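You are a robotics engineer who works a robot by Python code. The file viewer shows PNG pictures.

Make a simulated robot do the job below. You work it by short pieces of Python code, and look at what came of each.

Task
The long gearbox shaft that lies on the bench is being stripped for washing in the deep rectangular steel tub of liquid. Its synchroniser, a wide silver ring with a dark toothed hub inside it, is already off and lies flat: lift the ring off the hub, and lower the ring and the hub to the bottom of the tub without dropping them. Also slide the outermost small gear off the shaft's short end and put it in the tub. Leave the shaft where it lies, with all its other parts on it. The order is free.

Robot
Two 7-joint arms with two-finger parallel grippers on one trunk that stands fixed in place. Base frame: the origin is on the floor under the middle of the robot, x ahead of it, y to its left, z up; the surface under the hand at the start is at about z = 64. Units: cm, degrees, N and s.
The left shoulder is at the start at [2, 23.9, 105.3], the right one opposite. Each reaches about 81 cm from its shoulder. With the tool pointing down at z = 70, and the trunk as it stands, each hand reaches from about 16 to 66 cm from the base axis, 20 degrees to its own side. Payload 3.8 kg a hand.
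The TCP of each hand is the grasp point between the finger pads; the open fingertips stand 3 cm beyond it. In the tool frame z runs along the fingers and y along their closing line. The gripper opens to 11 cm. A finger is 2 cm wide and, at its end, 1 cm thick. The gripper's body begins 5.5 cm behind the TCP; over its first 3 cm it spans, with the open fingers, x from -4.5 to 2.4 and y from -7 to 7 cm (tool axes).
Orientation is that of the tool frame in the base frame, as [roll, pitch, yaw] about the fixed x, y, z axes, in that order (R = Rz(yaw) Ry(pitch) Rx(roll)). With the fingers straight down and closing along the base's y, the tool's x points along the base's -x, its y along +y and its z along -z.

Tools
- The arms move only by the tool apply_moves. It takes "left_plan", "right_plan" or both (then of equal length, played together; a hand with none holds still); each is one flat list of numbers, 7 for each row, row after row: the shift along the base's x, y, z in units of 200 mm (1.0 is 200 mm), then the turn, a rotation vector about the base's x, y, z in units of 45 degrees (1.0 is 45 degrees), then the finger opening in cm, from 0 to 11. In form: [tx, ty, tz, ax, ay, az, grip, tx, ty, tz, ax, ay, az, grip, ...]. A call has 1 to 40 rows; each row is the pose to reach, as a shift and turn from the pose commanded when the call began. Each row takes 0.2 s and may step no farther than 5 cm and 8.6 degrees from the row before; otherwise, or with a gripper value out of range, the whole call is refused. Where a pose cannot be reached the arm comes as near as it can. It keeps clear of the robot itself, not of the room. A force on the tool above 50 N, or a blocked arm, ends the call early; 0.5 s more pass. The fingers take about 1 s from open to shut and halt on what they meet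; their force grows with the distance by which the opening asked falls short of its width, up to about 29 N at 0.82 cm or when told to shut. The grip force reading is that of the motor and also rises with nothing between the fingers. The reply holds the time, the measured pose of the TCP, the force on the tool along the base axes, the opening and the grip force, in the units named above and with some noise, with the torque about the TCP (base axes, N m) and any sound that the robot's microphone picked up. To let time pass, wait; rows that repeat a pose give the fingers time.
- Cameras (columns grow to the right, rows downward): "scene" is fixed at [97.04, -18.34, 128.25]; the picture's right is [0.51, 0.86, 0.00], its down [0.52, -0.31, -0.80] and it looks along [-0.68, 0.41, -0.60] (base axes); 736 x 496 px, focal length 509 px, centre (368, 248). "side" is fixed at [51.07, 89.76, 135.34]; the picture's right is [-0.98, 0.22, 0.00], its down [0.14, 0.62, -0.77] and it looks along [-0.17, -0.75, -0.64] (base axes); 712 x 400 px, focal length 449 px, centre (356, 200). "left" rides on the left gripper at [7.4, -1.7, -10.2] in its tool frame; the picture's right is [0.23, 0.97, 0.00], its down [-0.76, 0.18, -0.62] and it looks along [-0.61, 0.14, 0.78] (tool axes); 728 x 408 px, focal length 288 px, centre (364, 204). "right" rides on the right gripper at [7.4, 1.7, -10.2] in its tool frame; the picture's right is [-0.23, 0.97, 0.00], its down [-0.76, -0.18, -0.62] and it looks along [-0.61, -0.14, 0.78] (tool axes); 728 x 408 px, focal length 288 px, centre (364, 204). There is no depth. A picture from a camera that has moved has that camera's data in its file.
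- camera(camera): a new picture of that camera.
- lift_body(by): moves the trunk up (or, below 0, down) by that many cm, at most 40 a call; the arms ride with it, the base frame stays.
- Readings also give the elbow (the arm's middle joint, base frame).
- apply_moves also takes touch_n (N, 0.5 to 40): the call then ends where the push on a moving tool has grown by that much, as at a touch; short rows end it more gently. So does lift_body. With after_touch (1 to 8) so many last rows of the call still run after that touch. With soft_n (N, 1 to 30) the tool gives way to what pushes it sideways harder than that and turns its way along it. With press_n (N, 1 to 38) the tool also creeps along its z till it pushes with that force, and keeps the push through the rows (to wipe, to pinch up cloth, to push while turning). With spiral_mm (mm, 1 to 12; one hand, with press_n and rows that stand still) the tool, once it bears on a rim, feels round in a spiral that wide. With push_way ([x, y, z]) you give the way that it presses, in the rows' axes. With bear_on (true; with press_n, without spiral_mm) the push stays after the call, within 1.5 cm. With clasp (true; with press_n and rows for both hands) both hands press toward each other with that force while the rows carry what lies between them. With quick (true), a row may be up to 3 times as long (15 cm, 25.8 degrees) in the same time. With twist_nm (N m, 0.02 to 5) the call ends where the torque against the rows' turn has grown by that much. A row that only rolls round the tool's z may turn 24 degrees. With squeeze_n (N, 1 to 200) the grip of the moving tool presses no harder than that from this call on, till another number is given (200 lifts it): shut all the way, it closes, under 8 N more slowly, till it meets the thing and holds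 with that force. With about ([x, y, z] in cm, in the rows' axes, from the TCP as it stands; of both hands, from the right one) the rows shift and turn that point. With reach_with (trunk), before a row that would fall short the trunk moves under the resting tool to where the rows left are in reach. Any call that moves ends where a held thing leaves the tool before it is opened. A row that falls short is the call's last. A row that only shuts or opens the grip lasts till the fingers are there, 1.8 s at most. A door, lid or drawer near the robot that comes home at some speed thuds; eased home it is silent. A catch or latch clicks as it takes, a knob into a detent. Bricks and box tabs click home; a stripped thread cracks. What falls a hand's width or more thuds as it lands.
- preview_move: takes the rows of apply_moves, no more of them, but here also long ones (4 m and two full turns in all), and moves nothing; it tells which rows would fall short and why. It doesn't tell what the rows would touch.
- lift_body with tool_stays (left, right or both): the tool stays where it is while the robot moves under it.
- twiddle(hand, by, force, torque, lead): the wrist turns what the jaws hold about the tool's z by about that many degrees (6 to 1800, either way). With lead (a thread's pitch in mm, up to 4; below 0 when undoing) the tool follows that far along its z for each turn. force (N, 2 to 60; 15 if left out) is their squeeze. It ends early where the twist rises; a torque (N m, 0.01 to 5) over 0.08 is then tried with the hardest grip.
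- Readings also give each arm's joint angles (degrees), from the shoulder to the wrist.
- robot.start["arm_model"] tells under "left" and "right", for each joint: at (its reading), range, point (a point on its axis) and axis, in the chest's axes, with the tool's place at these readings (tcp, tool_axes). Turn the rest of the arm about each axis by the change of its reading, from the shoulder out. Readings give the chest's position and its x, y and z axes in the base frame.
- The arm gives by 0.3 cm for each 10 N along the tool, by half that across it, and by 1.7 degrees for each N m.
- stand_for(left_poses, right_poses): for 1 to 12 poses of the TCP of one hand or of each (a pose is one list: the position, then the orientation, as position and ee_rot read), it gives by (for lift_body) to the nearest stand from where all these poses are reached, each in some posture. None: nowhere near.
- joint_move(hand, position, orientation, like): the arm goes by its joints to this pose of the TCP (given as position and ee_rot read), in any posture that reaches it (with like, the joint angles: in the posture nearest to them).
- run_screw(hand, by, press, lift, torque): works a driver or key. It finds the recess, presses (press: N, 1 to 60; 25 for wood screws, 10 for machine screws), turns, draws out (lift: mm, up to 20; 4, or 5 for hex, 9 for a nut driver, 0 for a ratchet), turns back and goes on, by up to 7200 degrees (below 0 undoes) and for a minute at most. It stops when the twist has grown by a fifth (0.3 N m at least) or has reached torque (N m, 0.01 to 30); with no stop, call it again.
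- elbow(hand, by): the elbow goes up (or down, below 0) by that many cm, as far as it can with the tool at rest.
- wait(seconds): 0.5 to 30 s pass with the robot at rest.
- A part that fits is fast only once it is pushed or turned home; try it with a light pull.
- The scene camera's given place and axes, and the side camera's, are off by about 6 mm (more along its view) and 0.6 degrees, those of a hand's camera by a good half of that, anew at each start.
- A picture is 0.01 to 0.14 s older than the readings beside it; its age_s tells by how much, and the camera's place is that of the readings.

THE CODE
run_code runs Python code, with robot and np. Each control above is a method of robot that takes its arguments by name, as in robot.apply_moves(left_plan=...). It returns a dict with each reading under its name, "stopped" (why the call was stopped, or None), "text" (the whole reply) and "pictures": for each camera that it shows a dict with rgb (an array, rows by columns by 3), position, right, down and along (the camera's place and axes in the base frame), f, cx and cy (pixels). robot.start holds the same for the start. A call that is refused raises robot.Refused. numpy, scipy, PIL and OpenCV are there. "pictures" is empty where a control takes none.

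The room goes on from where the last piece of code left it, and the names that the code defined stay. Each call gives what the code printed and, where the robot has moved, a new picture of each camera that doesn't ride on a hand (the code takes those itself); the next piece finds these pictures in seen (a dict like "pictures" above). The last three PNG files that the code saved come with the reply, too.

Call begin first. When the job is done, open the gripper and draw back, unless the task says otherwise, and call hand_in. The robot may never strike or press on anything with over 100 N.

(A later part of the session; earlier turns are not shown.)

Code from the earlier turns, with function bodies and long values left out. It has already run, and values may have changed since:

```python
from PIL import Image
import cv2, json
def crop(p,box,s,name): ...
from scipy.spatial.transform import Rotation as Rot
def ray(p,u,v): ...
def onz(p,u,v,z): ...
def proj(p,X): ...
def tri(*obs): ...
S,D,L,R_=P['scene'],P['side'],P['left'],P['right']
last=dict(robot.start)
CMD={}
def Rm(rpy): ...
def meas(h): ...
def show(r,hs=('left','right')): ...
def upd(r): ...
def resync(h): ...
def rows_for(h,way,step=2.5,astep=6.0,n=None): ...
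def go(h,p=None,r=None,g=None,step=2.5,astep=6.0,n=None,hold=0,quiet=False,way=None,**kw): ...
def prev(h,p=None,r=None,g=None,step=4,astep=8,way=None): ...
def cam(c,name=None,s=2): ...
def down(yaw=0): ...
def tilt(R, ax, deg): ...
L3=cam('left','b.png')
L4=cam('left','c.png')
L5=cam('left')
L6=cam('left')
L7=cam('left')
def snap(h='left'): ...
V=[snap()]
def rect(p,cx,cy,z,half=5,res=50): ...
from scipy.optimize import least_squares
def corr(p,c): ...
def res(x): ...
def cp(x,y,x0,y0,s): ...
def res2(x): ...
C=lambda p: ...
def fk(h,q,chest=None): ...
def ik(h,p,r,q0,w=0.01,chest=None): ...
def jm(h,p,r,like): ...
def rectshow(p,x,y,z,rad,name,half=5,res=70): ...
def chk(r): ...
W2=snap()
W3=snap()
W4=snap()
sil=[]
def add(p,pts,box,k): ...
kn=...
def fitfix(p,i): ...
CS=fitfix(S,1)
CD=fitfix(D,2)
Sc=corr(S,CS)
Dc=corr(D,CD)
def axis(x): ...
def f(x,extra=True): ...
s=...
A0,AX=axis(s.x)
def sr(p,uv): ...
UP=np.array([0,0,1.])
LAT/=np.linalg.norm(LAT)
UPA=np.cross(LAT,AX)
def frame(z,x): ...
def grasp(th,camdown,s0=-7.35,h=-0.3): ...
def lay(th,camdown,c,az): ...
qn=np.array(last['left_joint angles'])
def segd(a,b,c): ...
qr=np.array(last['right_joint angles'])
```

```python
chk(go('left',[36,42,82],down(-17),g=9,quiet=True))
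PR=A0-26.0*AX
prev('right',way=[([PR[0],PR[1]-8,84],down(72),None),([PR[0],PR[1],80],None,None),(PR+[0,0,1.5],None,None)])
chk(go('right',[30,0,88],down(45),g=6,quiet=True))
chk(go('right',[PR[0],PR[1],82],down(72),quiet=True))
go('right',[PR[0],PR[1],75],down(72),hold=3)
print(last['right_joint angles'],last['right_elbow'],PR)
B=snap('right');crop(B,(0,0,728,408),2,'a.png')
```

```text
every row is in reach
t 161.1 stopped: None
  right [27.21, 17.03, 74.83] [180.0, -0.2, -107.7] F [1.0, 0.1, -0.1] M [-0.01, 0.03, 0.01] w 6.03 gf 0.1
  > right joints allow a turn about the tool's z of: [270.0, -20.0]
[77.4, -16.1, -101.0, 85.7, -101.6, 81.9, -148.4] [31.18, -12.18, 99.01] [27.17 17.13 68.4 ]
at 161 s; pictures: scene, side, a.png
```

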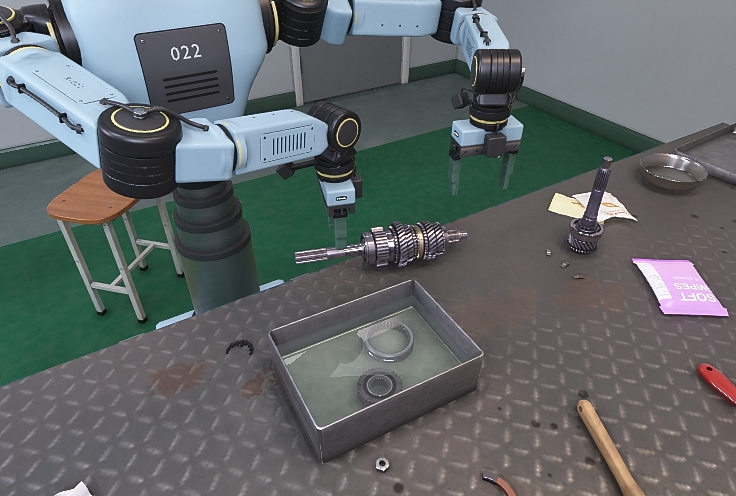

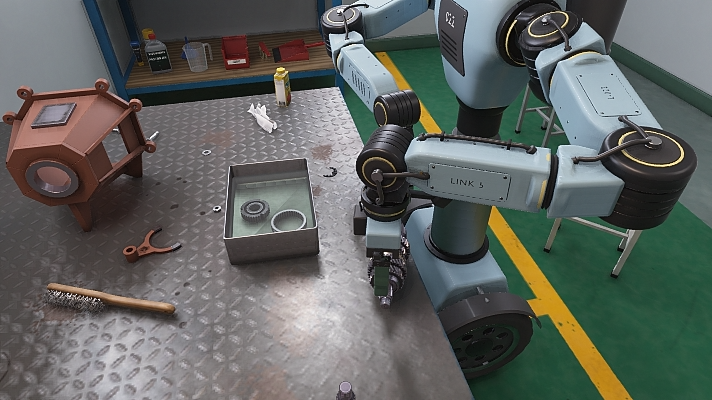

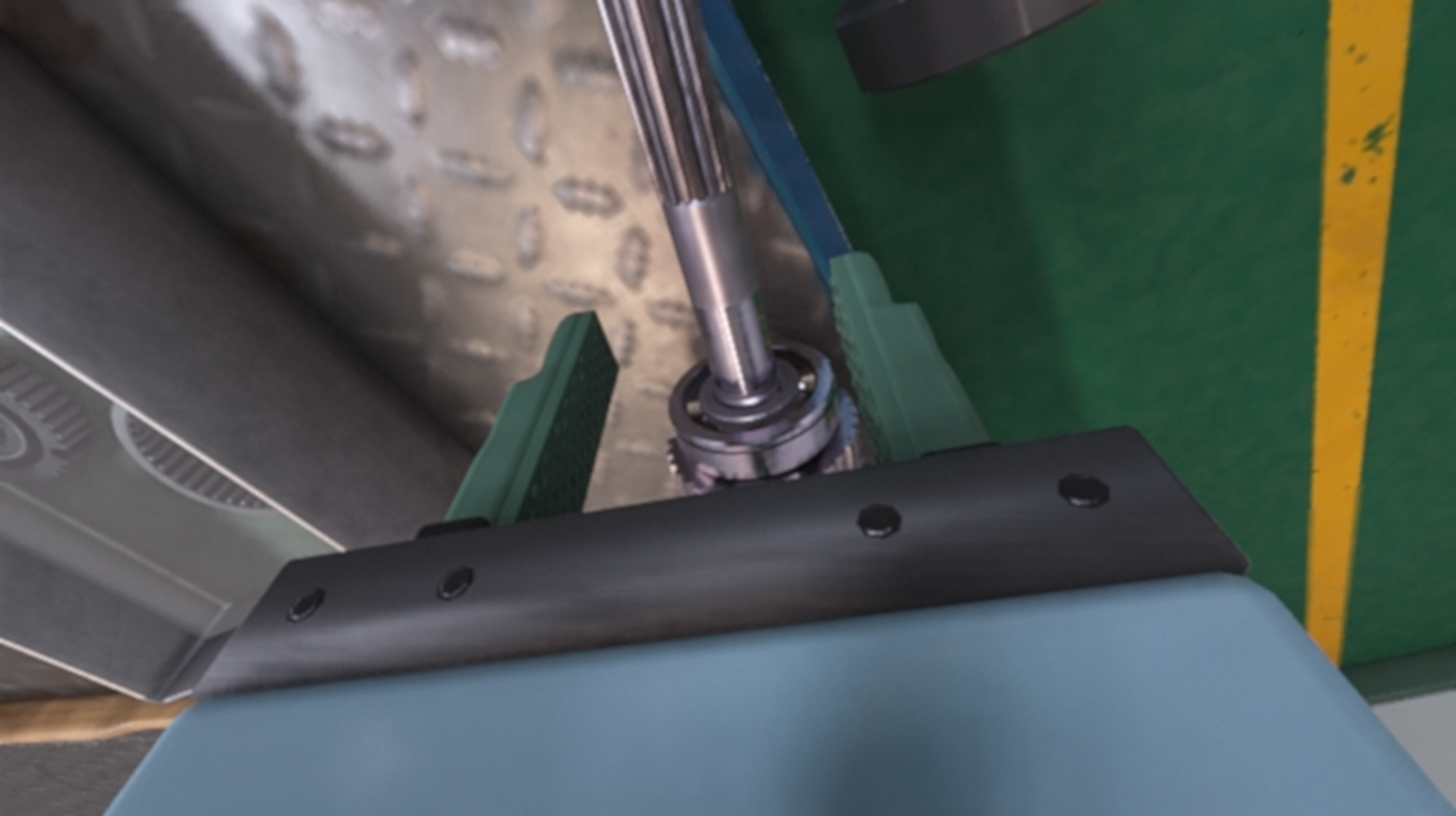

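```python
r=go('right',PR+[0,0,1.6],down(72),step=0.6,touch_n=3,hold=2)
go('right',g=3.4,hold=2)
B=snap('right');crop(B,(280,60,460,240),6,'a.png')
Bs=cam('scene');crop(Bs,(285,190,405,290),9,'b.png')
```

```text
t 163.6 stopped: None
  right [27.14, 17.17, 70.0] [180.0, -0.2, -107.7] F [0.4, -0.6, -1.1] M [0.03, 0.03, 0.0] w 6.03 gf 0.2
  > right joints allow a turn about the tool's z of: [240.0, -20.0]
t 164.6 stopped: None
  right [27.14, 17.17, 70.0] [180.0, -0.2, -107.7] F [-0.6, 0.0, 0.2] M [-0.01, 0.01, -0.01] w 3.42 gf 0.0
  > right joints allow a turn about the tool's z of: [240.0, -20.0]
at 165 s; pictures: scene, side, a.png, b.png
```

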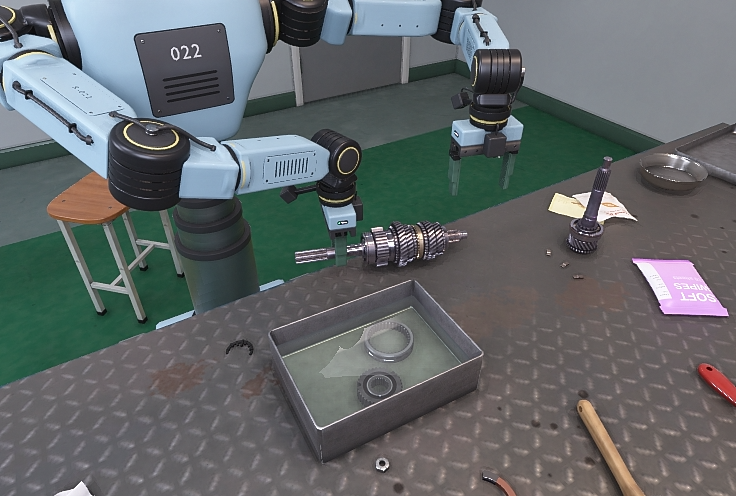

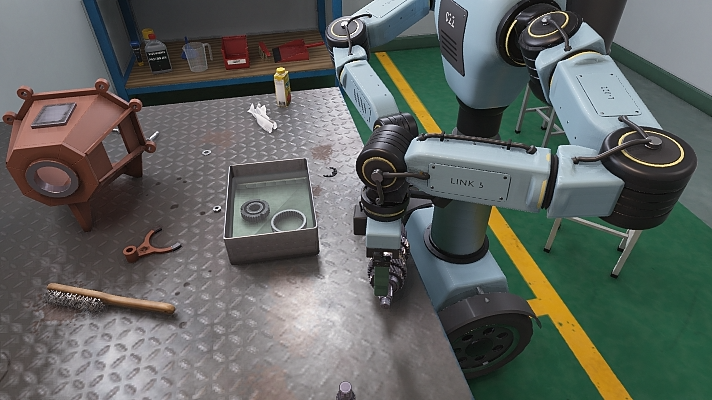

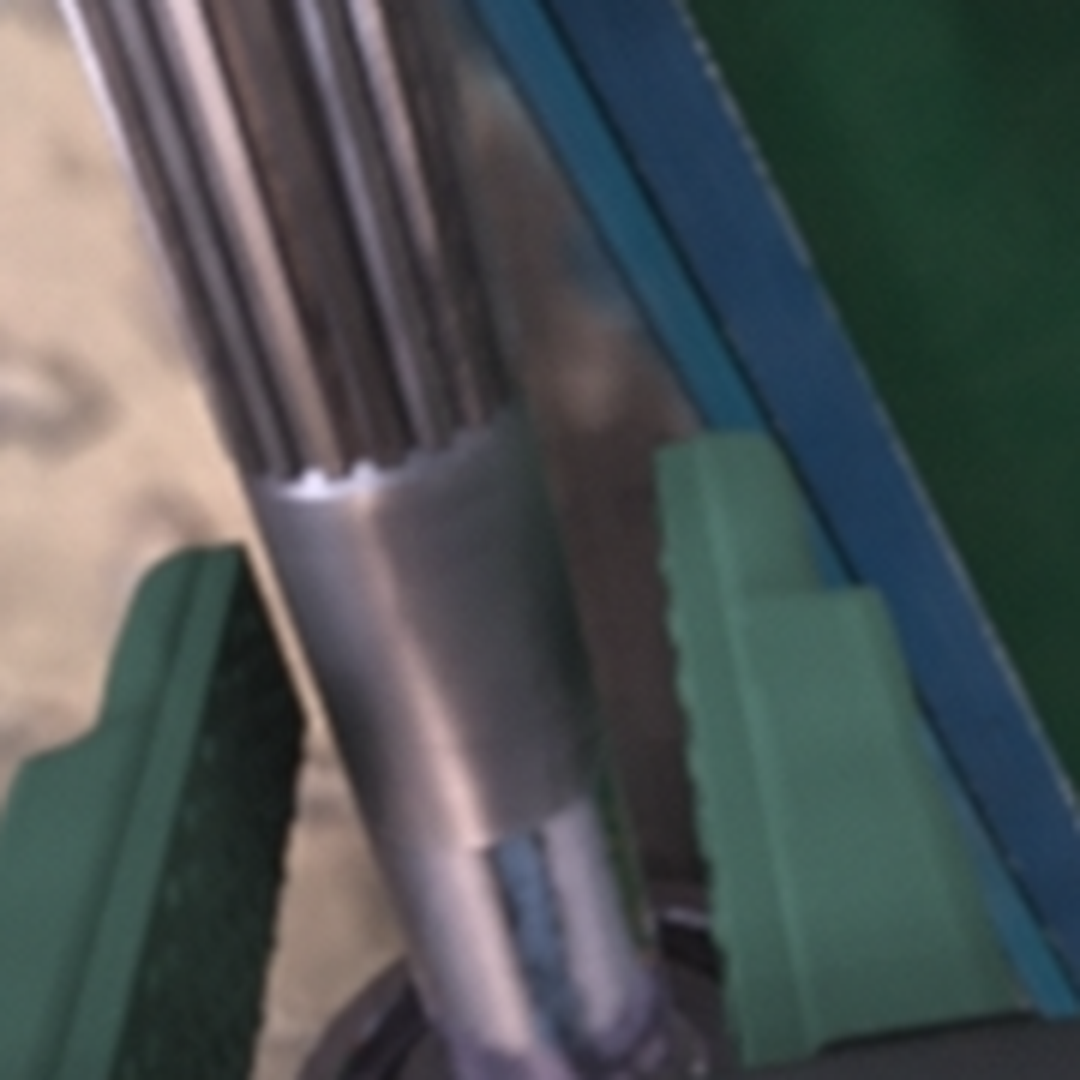

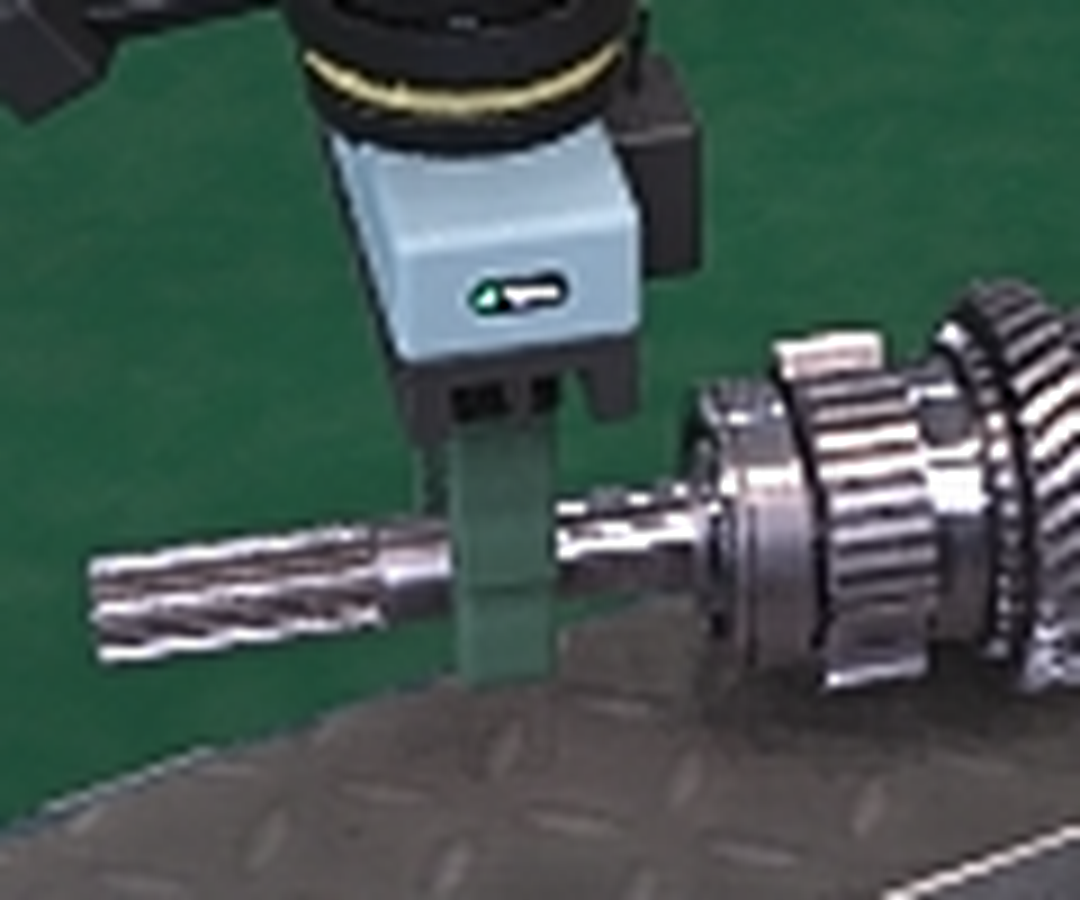

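```python
def totool(p):
    q=dict(p);q['position']=p['R'].inv().apply(p['position']-p['tcp'])
    for k in('right','down','along'): q[k]=p['R'].inv().apply(p[k])
    return q
Bt=totool(B);box=(280,60,6)
fo_r=np.array([cp(243,546,*box),cp(305,718,*box),cp(657,450,*box)]);FR=np.array([[1,-1.71,3],[-1,-1.71,3],[1,1.71,3]])
s=least_squares(lambda c:np.r_[(proj(corr(Bt,c),FR)-fo_r).ravel()/0.7,c[:3]/.35,c[3:]/.35],np.zeros(6));CR=s.x;print(CR,s.fun)
Bc=corr(Bt,CR)
for l,r_ in[((245,480),(523,400)),((380,850),(612,760)),((60,0),(440,0))]:
    a=onz(Bc,*cp(*l,*box),1.6);b=onz(Bc,*cp(*r_,*box),1.6);print(a,b,(a[1]+b[1])/2,b[1]-a[1])
```

```text
[ 0.36  0.    0.34 -0.18  0.27 -0.19] [ 0.11 -2.48  2.1   2.81 -1.88 -0.11  1.02  0.    0.97 -0.51  0.76 -0.53]
[ 2.1  -1.16  1.6 ] [2.24 0.94 1.6 ] -0.11185433878817108 2.098126476181678
[-1.42 -1.13  1.6 ] [-0.95  0.97  1.6 ] -0.07879292025236817 2.0948490348401965
[ 5.38 -1.25  1.6 ] [4.86 1.01 1.6 ] -0.12314436835276976 2.257330371107242
at 165 s; pictures: none, as the robot has not moved
```

```python
go('right',CMD['right'][0]+CMD['right'][1].apply([0,-0.1,0]),n=2,hold=2,quiet=True)
go('right',g=2.7,hold=1)
go('right',g=1.9,hold=3,squeeze_n=6)
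go('right',g=0.8,hold=3,squeeze_n=200)
s3=cam('scene')
Image.fromarray(np.vstack([np.array(crop(S,(285,205,485,280),7,'b.png')),np.array(crop(s3,(285,205,485,280),7,'b.png'))])).save('b.png')
chk(go('left',[33,37.5,78],down(-17),quiet=True,hold=3)); W5=snap(); crop(W5,(240,10,440,170),6,'a.png')
```

```text
t 166.3 stopped: None
  right [27.2, 17.17, 69.96] [180.0, -0.2, -107.7] F [0.4, 0.3, -0.3] M [-0.01, 0.01, -0.01] w 2.75 gf 0.0
  > right joints allow a turn about the tool's z of: [240.0, -20.0]
t 167.7 stopped: None
  right [27.21, 17.16, 69.96] [-180.0, -0.1, -107.9] F [0.8, -0.9, -0.2] M [0.01, 0.03, -0.08] w 2.28 gf 4.0
  > right joints allow a turn about the tool's z of: [240.0, -20.0]
t 168.9 stopped: None
  right [27.21, 17.17, 69.96] [-180.0, -0.1, -107.9] F [0.7, 0.4, 0.3] M [0.02, 0.0, 0.03] w 2.27 gf 28.7
  > right joints allow a turn about the tool's z of: [240.0, -20.0]
at 170 s; pictures: scene, side, b.png, a.png
```

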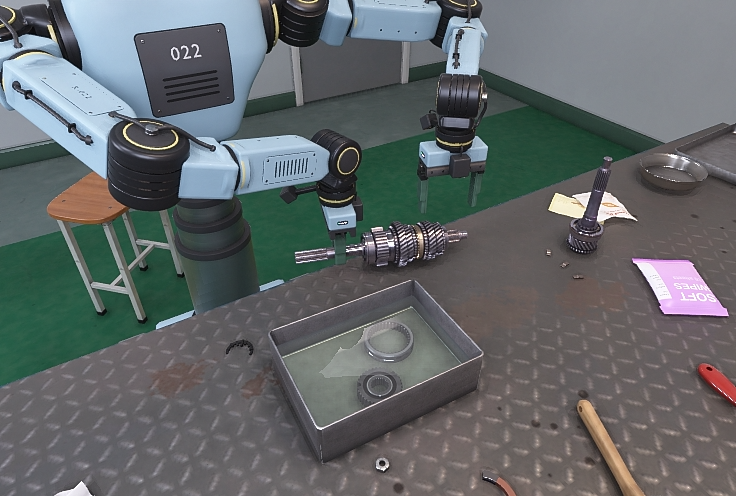

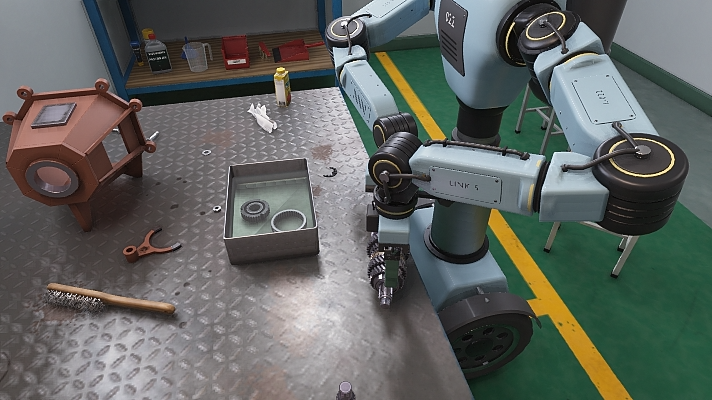

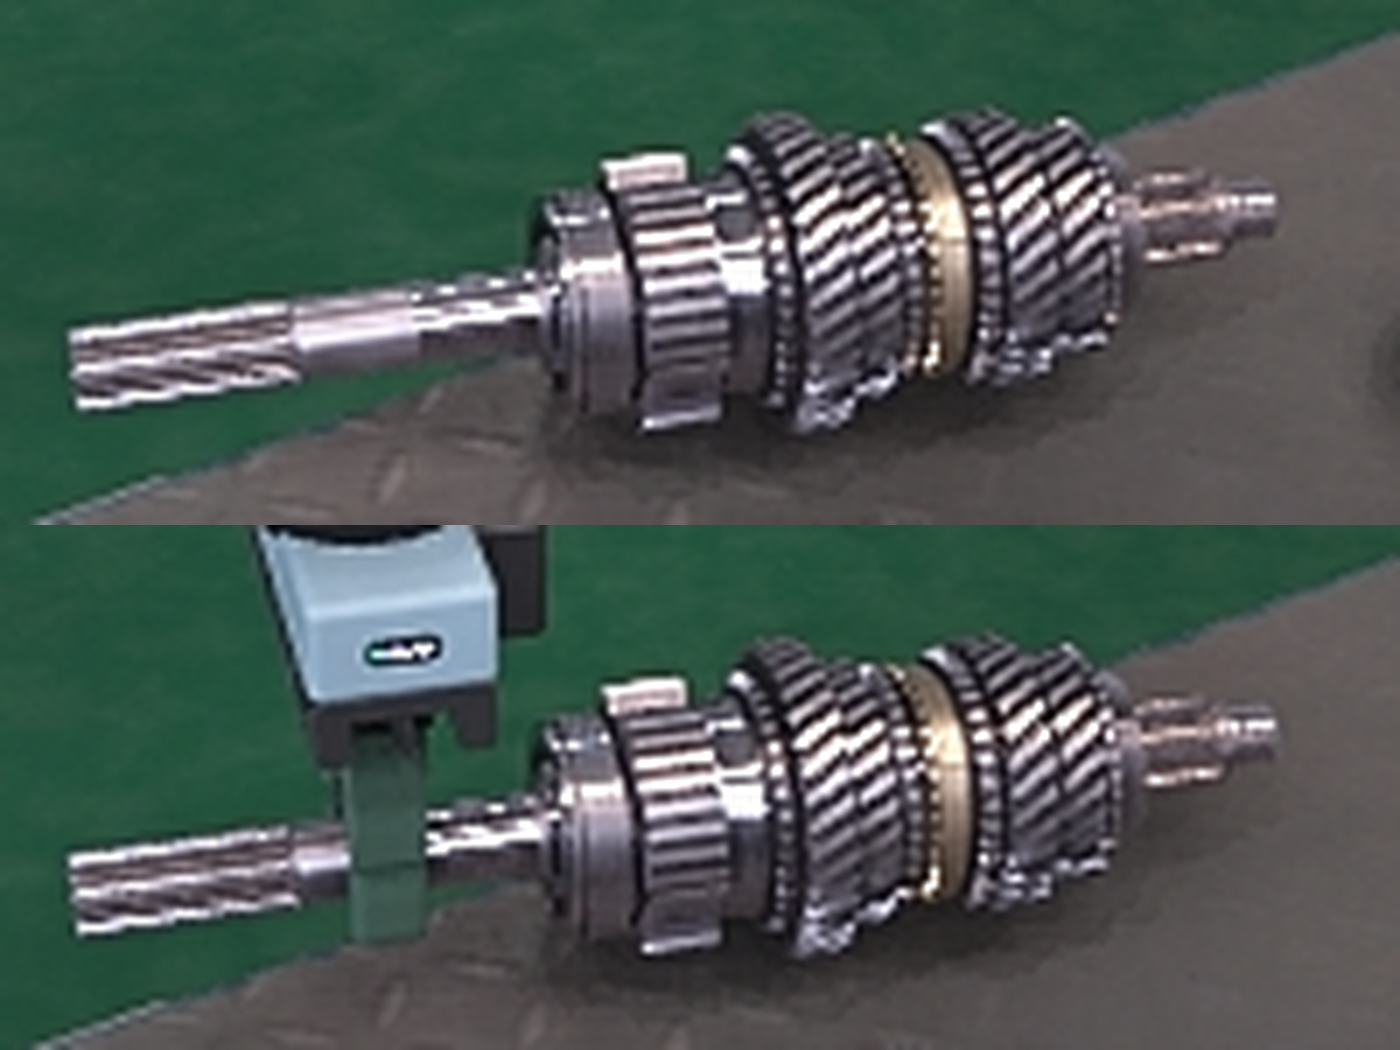

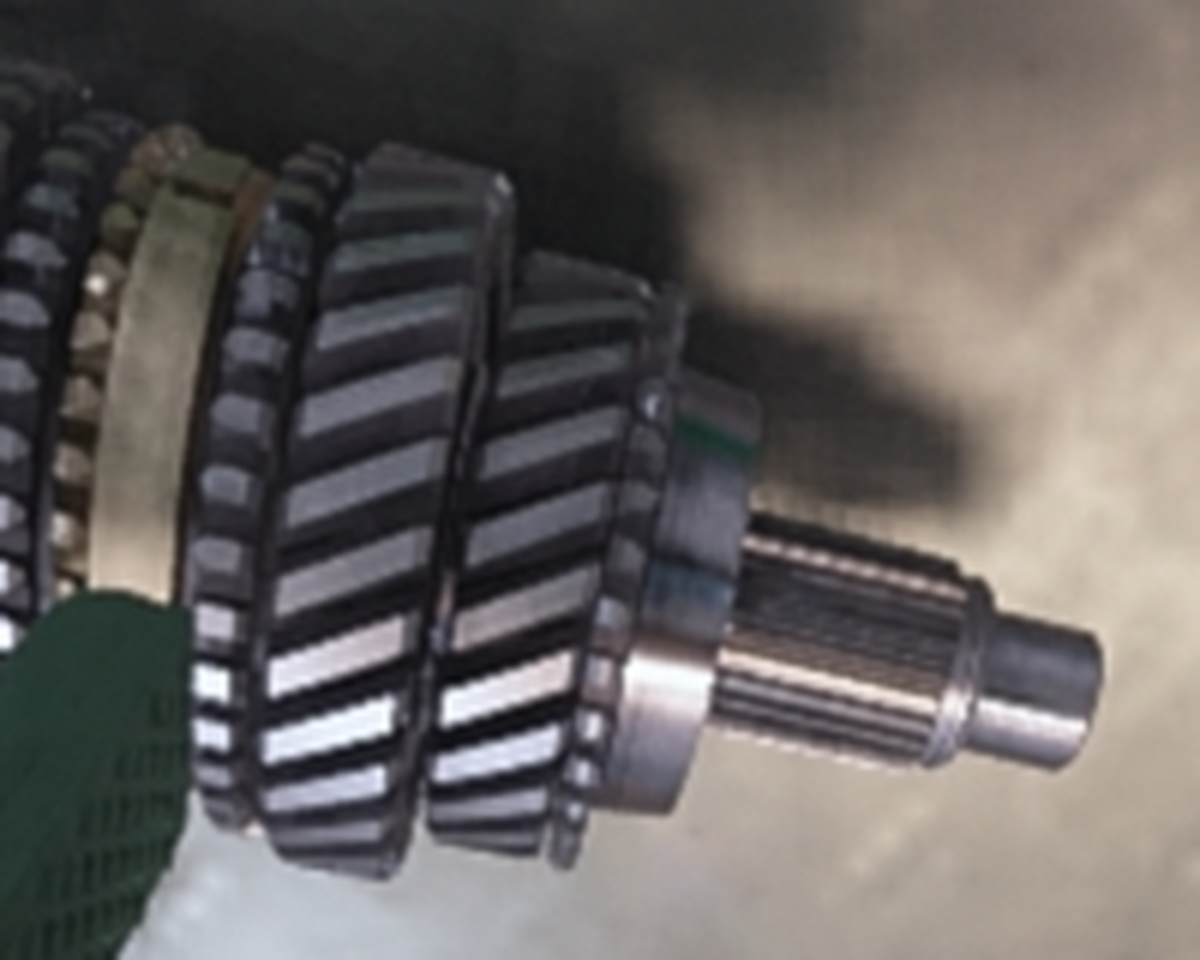

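```python
box=(240,10,6)
print([sr(C(W5),cp(x,y,*box)) for x,y in[(530,250),(650,282),(680,285),(760,398),(510,178),(430,835),(540,856),(572,867),(672,812),(390,880),(1092,635),(1060,770)]])
pg,rg=grasp(35,True)
prev('left',way=[([35,41,80],down(-108),None),(pg+2*AX+[0,0,7],rg,None),(pg+2*AX,None,None),(pg,None,None),(pg+8.5*AX,None,None)])
chk(go('left',[35,41,80],down(-60),quiet=True))
chk(go('left',[35,41,80],down(-108),quiet=True))
go('left',pg+2*AX+[0,0,7],rg,g=8.6,astep=4,hold=2)
print(last['left_joint angles'],last['left_elbow'])
A=snap();crop(A,(0,0,728,408),2,'a.png')
```

```text
[(np.float64(-7.26), np.float64(3.22)), (np.float64(-5.97), np.float64(3.21)), (np.float64(-5.65), np.float64(3.25)), (np.float64(-4.55), np.float64(2.37)), (np.float64(-7.56), np.float64(3.82)), (np.float64(-7.3), np.float64(3.12)), (np.float64(-6.01), np.float64(3.1)), (np.float64(-5.62), np.float64(3.15)), (np.float64(-4.58), np.float64(2.28)), (np.float64(-7.65), np.float64(3.72)), (np.float64(-0.12), np.float64(0.76)), (np.float64(-0.07), np.float64(0.83))]
every row is in reach
t 176.7 stopped: None
  left [34.65, 39.33, 76.82] [179.5, 35.1, 71.7] F [-0.2, 0.0, 0.4] M [0.01, -0.01, 0.0] w 8.57 gf 0.0
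  > left joints allow a turn about the tool's z of: [70.0, -270.0]
[52.2, 78.5, -69.7, 94.9, 117.3, -77.6, -101.0] [9.81, 54.91, 101.06]
at 177 s; pictures: scene, side, a.png
```

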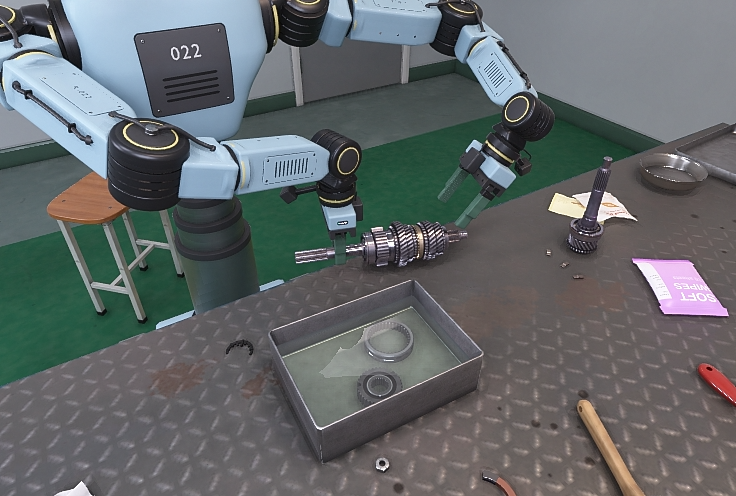

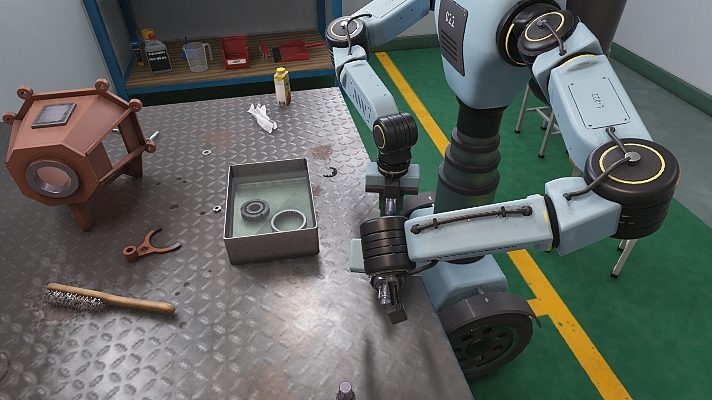

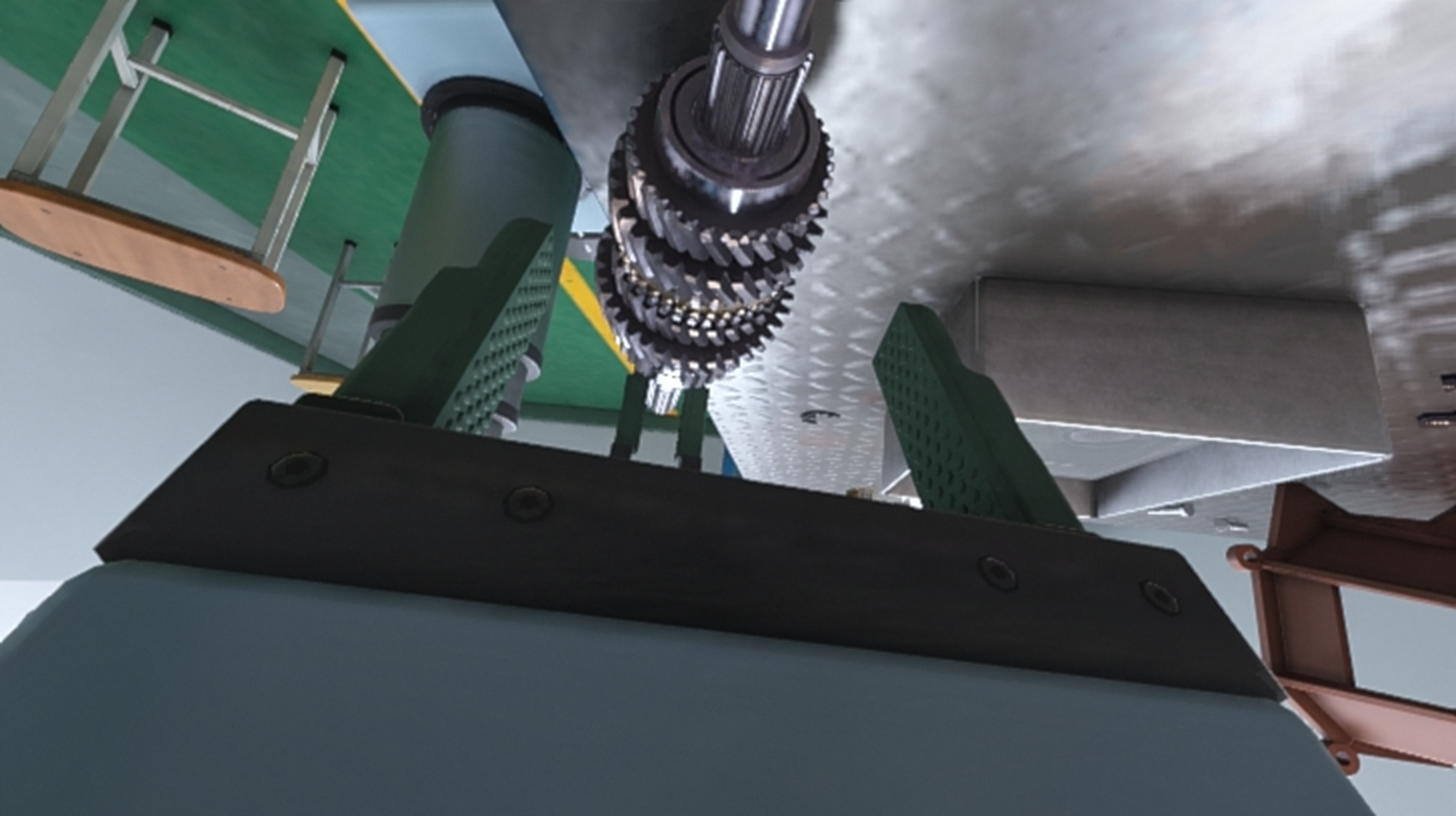

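```python
r=go('left',pg+1.5*AX,rg,step=0.7,touch_n=3,hold=2)
A=snap()
def overlay(p,box,s,name,circs):
    a=np.array(crop(p,box,s,name))
    for ss,rr,col in circs:
        for t in np.linspace(0,2*np.pi,48,endpoint=False):
            u,v=proj(p,A0+ss*AX+rr*(np.cos(t)*LAT+np.sin(t)*UPA))
            cv2.circle(a,(int((u+.5-box[0])*s),int((v+.5-box[1])*s)),2,col,-1)
    Image.fromarray(a).save(name)
overlay(C(A),(250,40,490,220),6,'a.png',[(0,.82,(255,0,0)),(-4.55,2.33,(255,255,0)),(-5.65,3.2,(0,255,0)),(-7.6,3.77,(0,255,255))])
Bs=cam('scene');crop(Bs,(405,195,495,275),11,'b.png')
```

```text
t 180.1 stopped: None
  left [34.65, 38.83, 69.77] [179.5, 35.1, 71.7] F [0.9, 0.3, 0.5] M [0.01, 0.01, -0.02] w 8.57 gf 0.1
  > left joints allow a turn about the tool's z of: [60.0, -280.0]
at 180 s; pictures: scene, side, a.png, b.png
```

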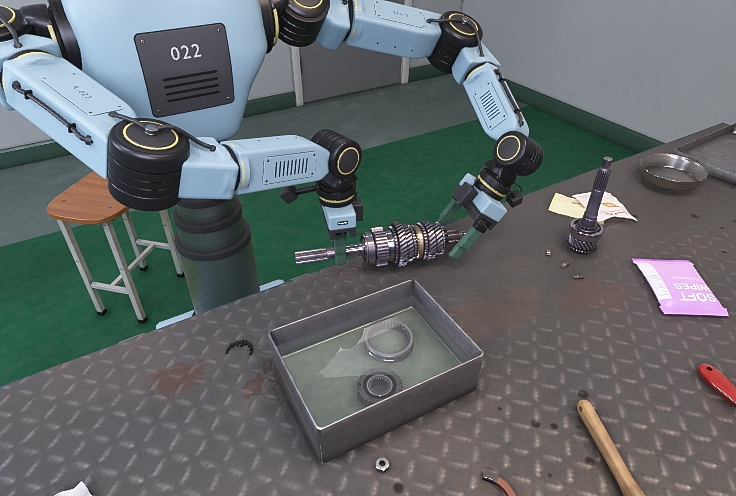

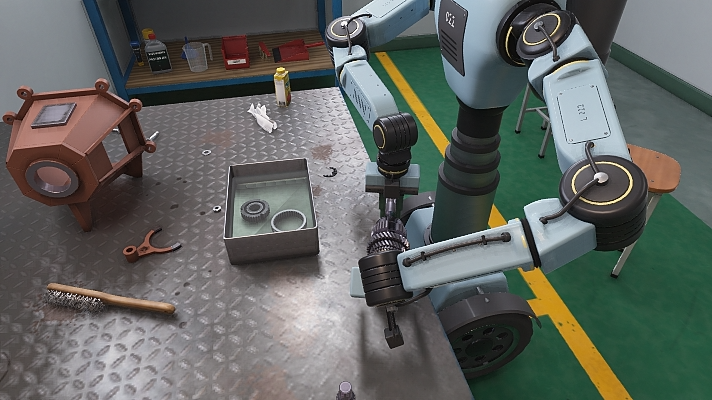

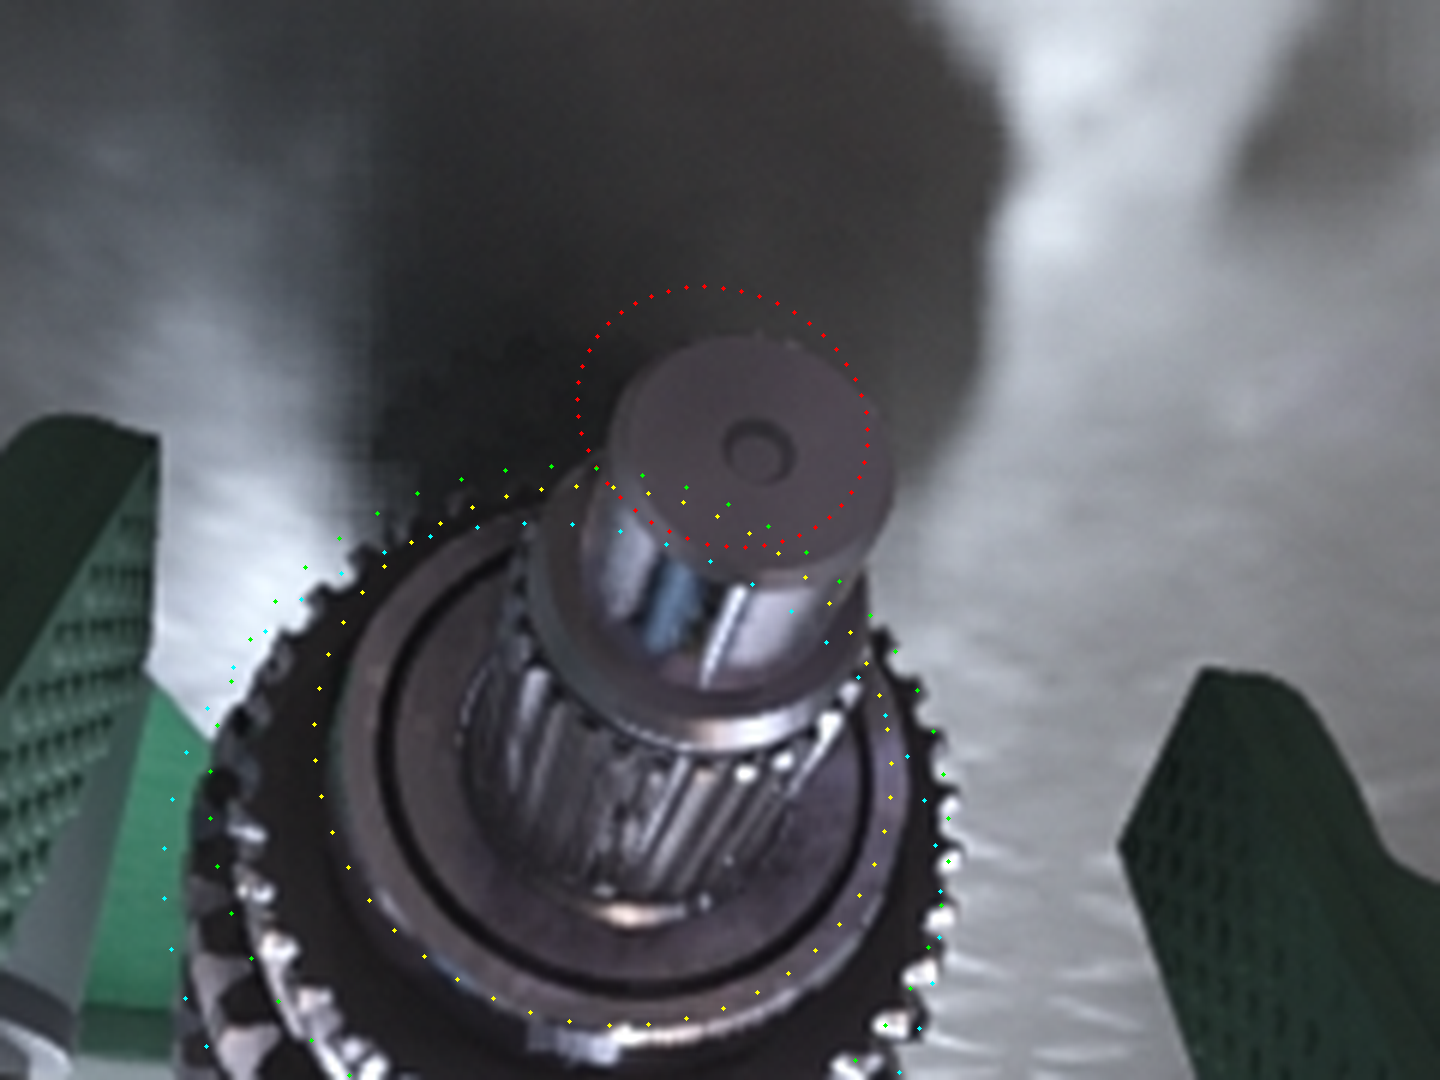

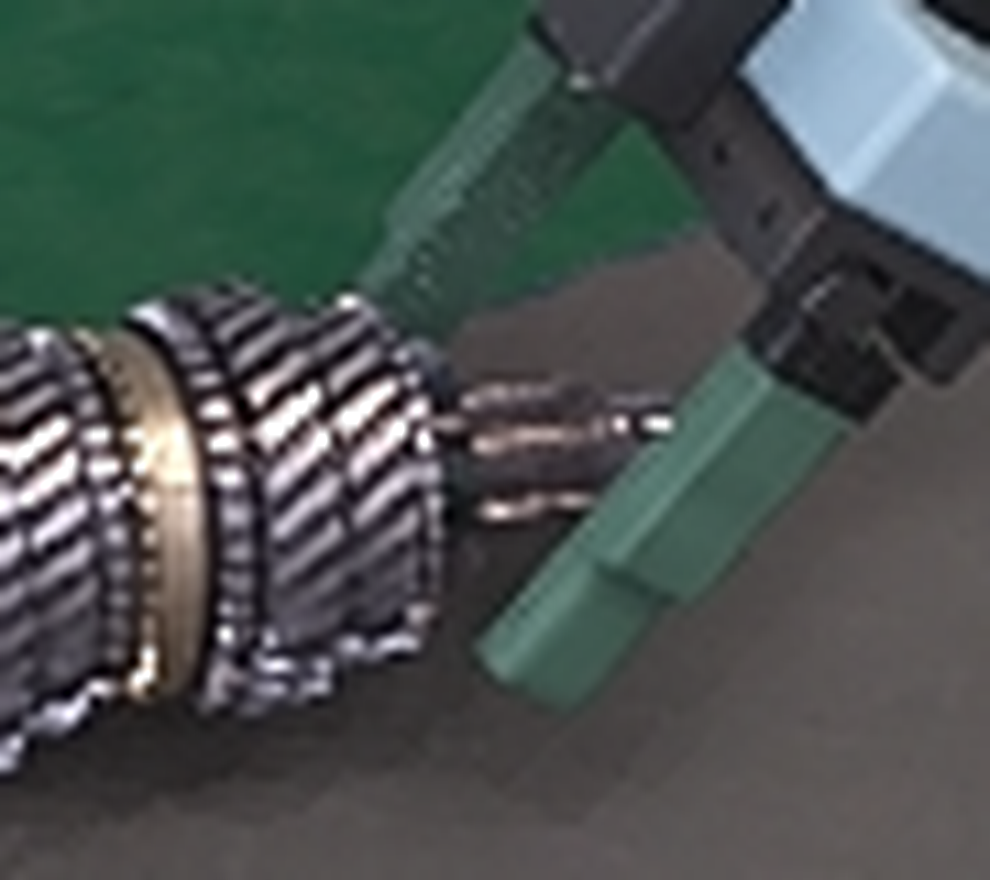

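```python
def onS(p,uv,s):
    o,d=ray(p,*uv);t=((A0+s*AX-o)@AX)/(d@AX);X=o+t*d-A0;return np.array([X@LAT,X@UPA])
def circfit(P):
    P=np.array(P);M=np.c_[2*P,np.ones(len(P))];k=np.linalg.lstsq(M,(P**2).sum(1),rcond=None)[0];return k[:2],np.sqrt(k[2]+k[:2]@k[:2])
box=(250,40,6);Ac=C(A)
print('tip',onS(Ac,cp(758,453,*box),0))
print('bore',circfit([onS(Ac,cp(x,y,*box),-4.55) for x,y in[(510,557),(420,635),(386,740),(410,860),(500,955),(640,993),(770,960),(850,870),(868,770)]]))
def inS(X): X=np.array(X)-A0;return np.array([X@AX,X@LAT,X@UPA])
print('tcp',inS(A['tcp']),'corner',inS(A['tcp']+A['R'].apply([-1,0,3])),'cmd',inS(CMD['left'][0]))
print('rot err',np.degrees((A['R']*rg.inv()).as_rotvec()), 'right',inS(last['right_position']))
At=C(totool(A))
for x,y,tx in[(160,437,1),(147,665,-1),(1203,668,1),(1119,845,-1)]: print(onz(At,*cp(x,y,*box),3))
```

```text
tip [0.21 0.2 ]
bore (array([0.18, 0.08]), np.float64(1.9677585070915196))
tcp [-3.06  0.41  1.49] corner [-5.59  0.42 -0.4 ] cmd [-3.31 -0.    1.58]
rot err [ 0.07 -0.45 -0.  ] right [-25.97   0.03   1.56]
[ 0.97 -4.25  3.  ]
[-1.04 -4.29  3.  ]
[0.91 4.33 3.  ]
[-0.92  4.31  3.  ]
at 180 s; pictures: none, as the robot has not moved
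```

```python
pr=A0-26*AX+0.03*LAT
A0=A0+0.21*LAT+0.14*UPA;AX=(A0-pr)/np.linalg.norm(A0-pr);LAT=np.cross(AX,UP);LAT/=np.linalg.norm(LAT);UPA=np.cross(LAT,AX);print(A0,AX.round(4))
pg,rg=grasp(35,True,s0=-7.2,h=-0.35)
upd(robot.wait(seconds=0.5));resync('left')
go('left',pg,rg,g=8.0,step=0.3,touch_n=3,hold=2)
print('tcp',inS(last['left_position']),inS(pg))
A=snap()
overlay(C(A),(250,60,490,240),6,'a.png',[(0,.82,(255,0,0)),(-4.55,1.97,(255,255,0)),(-5.65,3.2,(0,255,0)),(-7.6,3.77,(0,255,255))])
Bs=cam('scene');crop(Bs,(405,195,495,275),11,'b.png')
```

```text
[35.41 41.8  68.4 ] [0.32 0.95 0.  ]
t 182.4 stopped: None
  left [33.96, 37.36, 69.98] [-179.7, 35.0, 71.6] F [-0.1, 0.0, 0.5] M [-0.02, 0.01, -0.02] w 7.98 gf 0.0
  > left joints allow a turn about the tool's z of: [70.0, -280.0]
tcp [-4.67  0.03  1.58] [-4.66  0.    1.53]
at 182 s; pictures: scene, side, a.png, b.png
```

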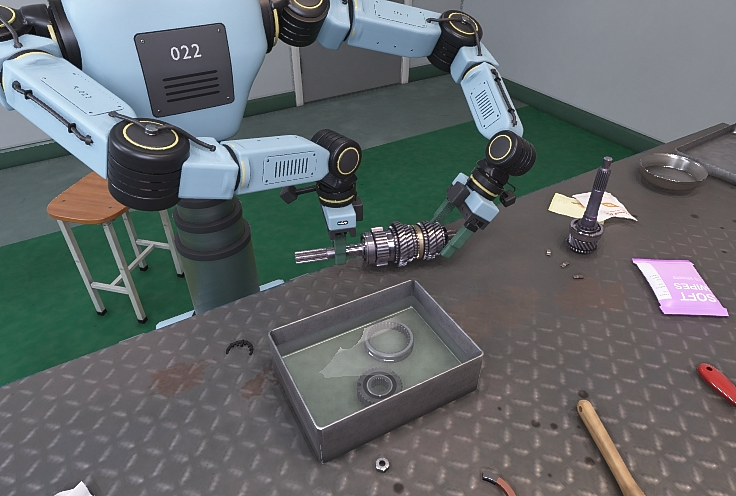

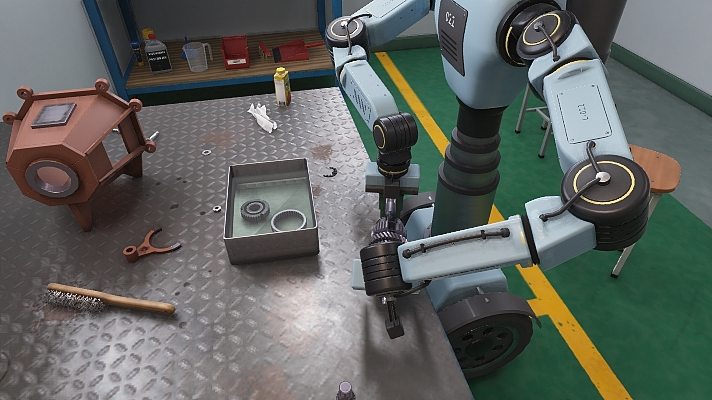

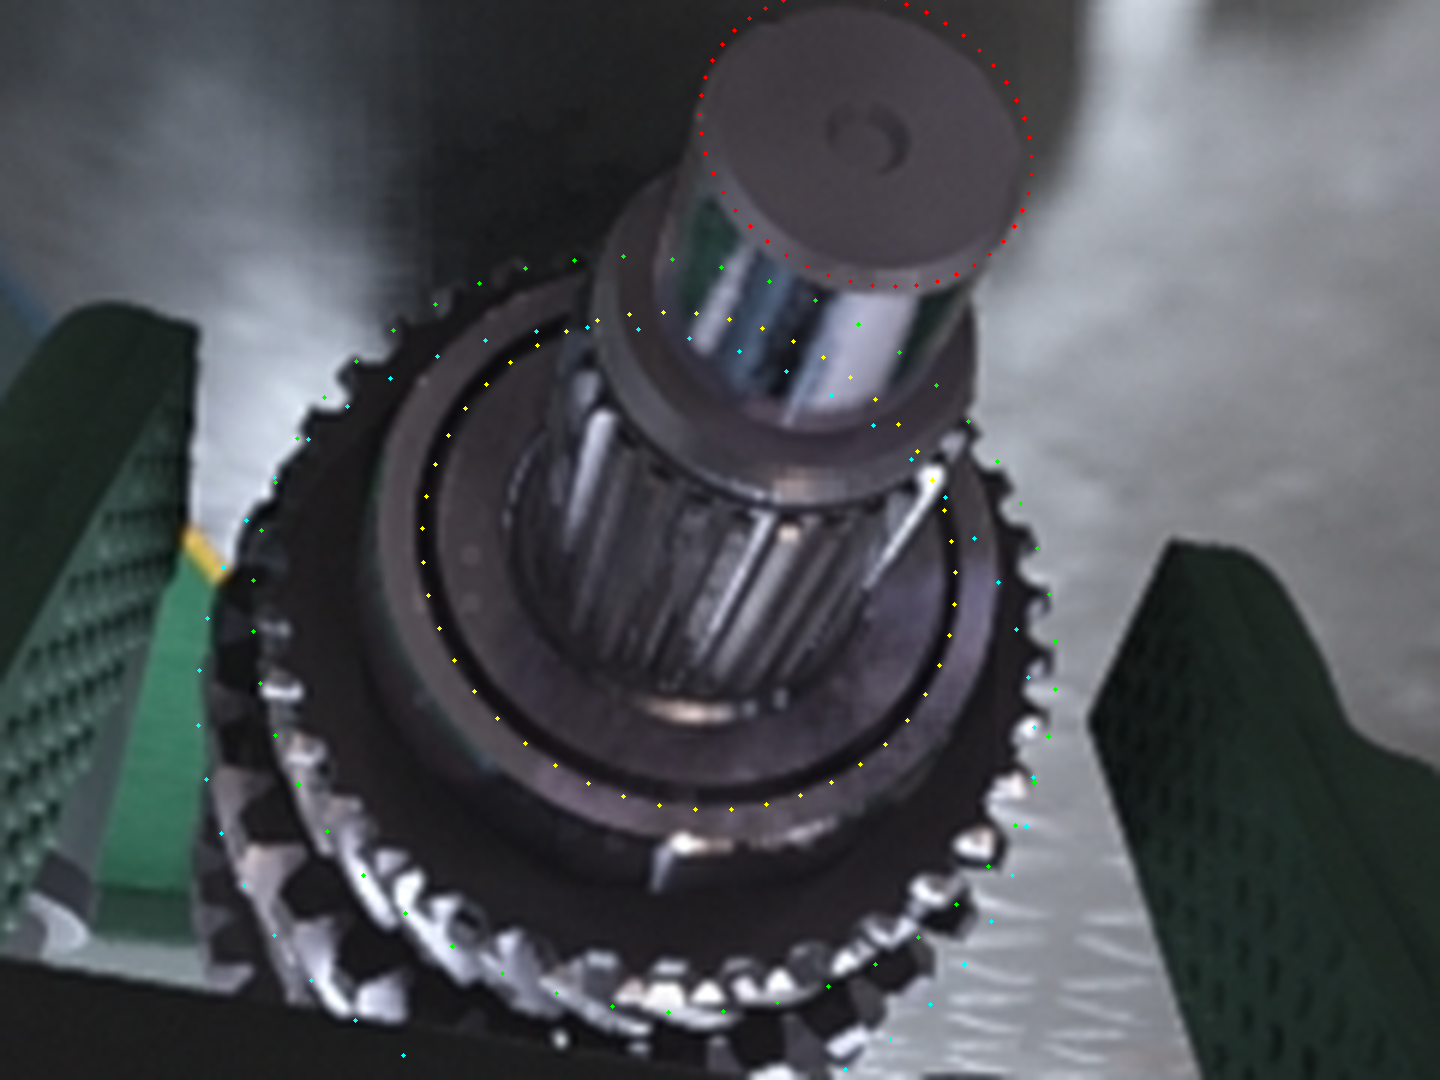

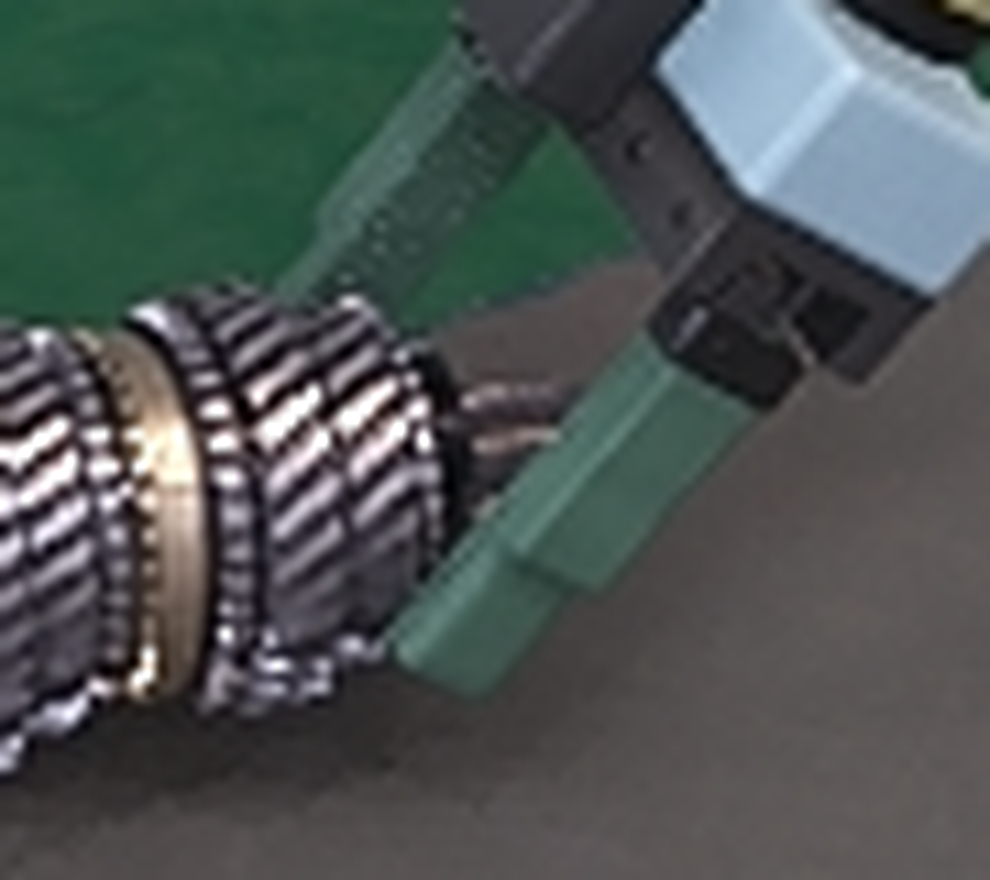

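```python
go('left',g=6.9,hold=1)
r=go('left',g=5.9,hold=3,squeeze_n=7);show(r,('right',))
A=snap();crop(A,(250,60,490,240),6,'a.png')
Bs=cam('scene');crop(Bs,(405,195,495,275),11,'b.png')
a=np.array(Image.open('b.png'))
for x,y,z in[(-1,3.2,3),(1,3.2,3),(-1,4.2,3),(1,4.2,3)]:
    u,v=proj(Sc,A['tcp']+A['R'].apply([x,y,z]));cv2.circle(a,(int((u+.5-405)*11),int((v+.5-195)*11)),4,(255,0,0),-1)
for ss,rr in[(-7.3,3.17),(-5.65,3.2)]:
  for t in np.linspace(-0.6,1.6,10):
    u,v=proj(Sc,A0+ss*AX+rr*(np.cos(t)*LAT+np.sin(t)*UPA));cv2.circle(a,(int((u+.5-405)*11),int((v+.5-195)*11)),3,(255,255,0),-1)
Image.fromarray(a).save('b.png')
```

```text
t 183.2 stopped: None
  left [33.97, 37.35, 69.99] [-179.7, 35.0, 71.6] F [-0.3, -0.4, 0.3] M [0.04, -0.01, 0.01] w 6.87 gf 0.0
  > left joints allow a turn about the tool's z of: [70.0, -280.0]
t 184.6 stopped: None
  left [33.94, 37.37, 69.98] [-179.7, 35.0, 71.5] F [-1.1, -0.7, -0.7] M [0.02, -0.03, -0.01] w 6.56 gf 8.7
  > left joints allow a turn about the tool's z of: [70.0, -280.0]
t 184.6 stopped: None
  right [27.21, 17.17, 69.96] [-180.0, -0.1, -107.9] F [-0.1, 0.7, -0.2] M [0.02, -0.01, 0.0] w 2.27 gf 28.9
  > left joints allow a turn about the tool's z of: [70.0, -280.0]
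at 185 s; pictures: scene, side, a.png, b.png
```

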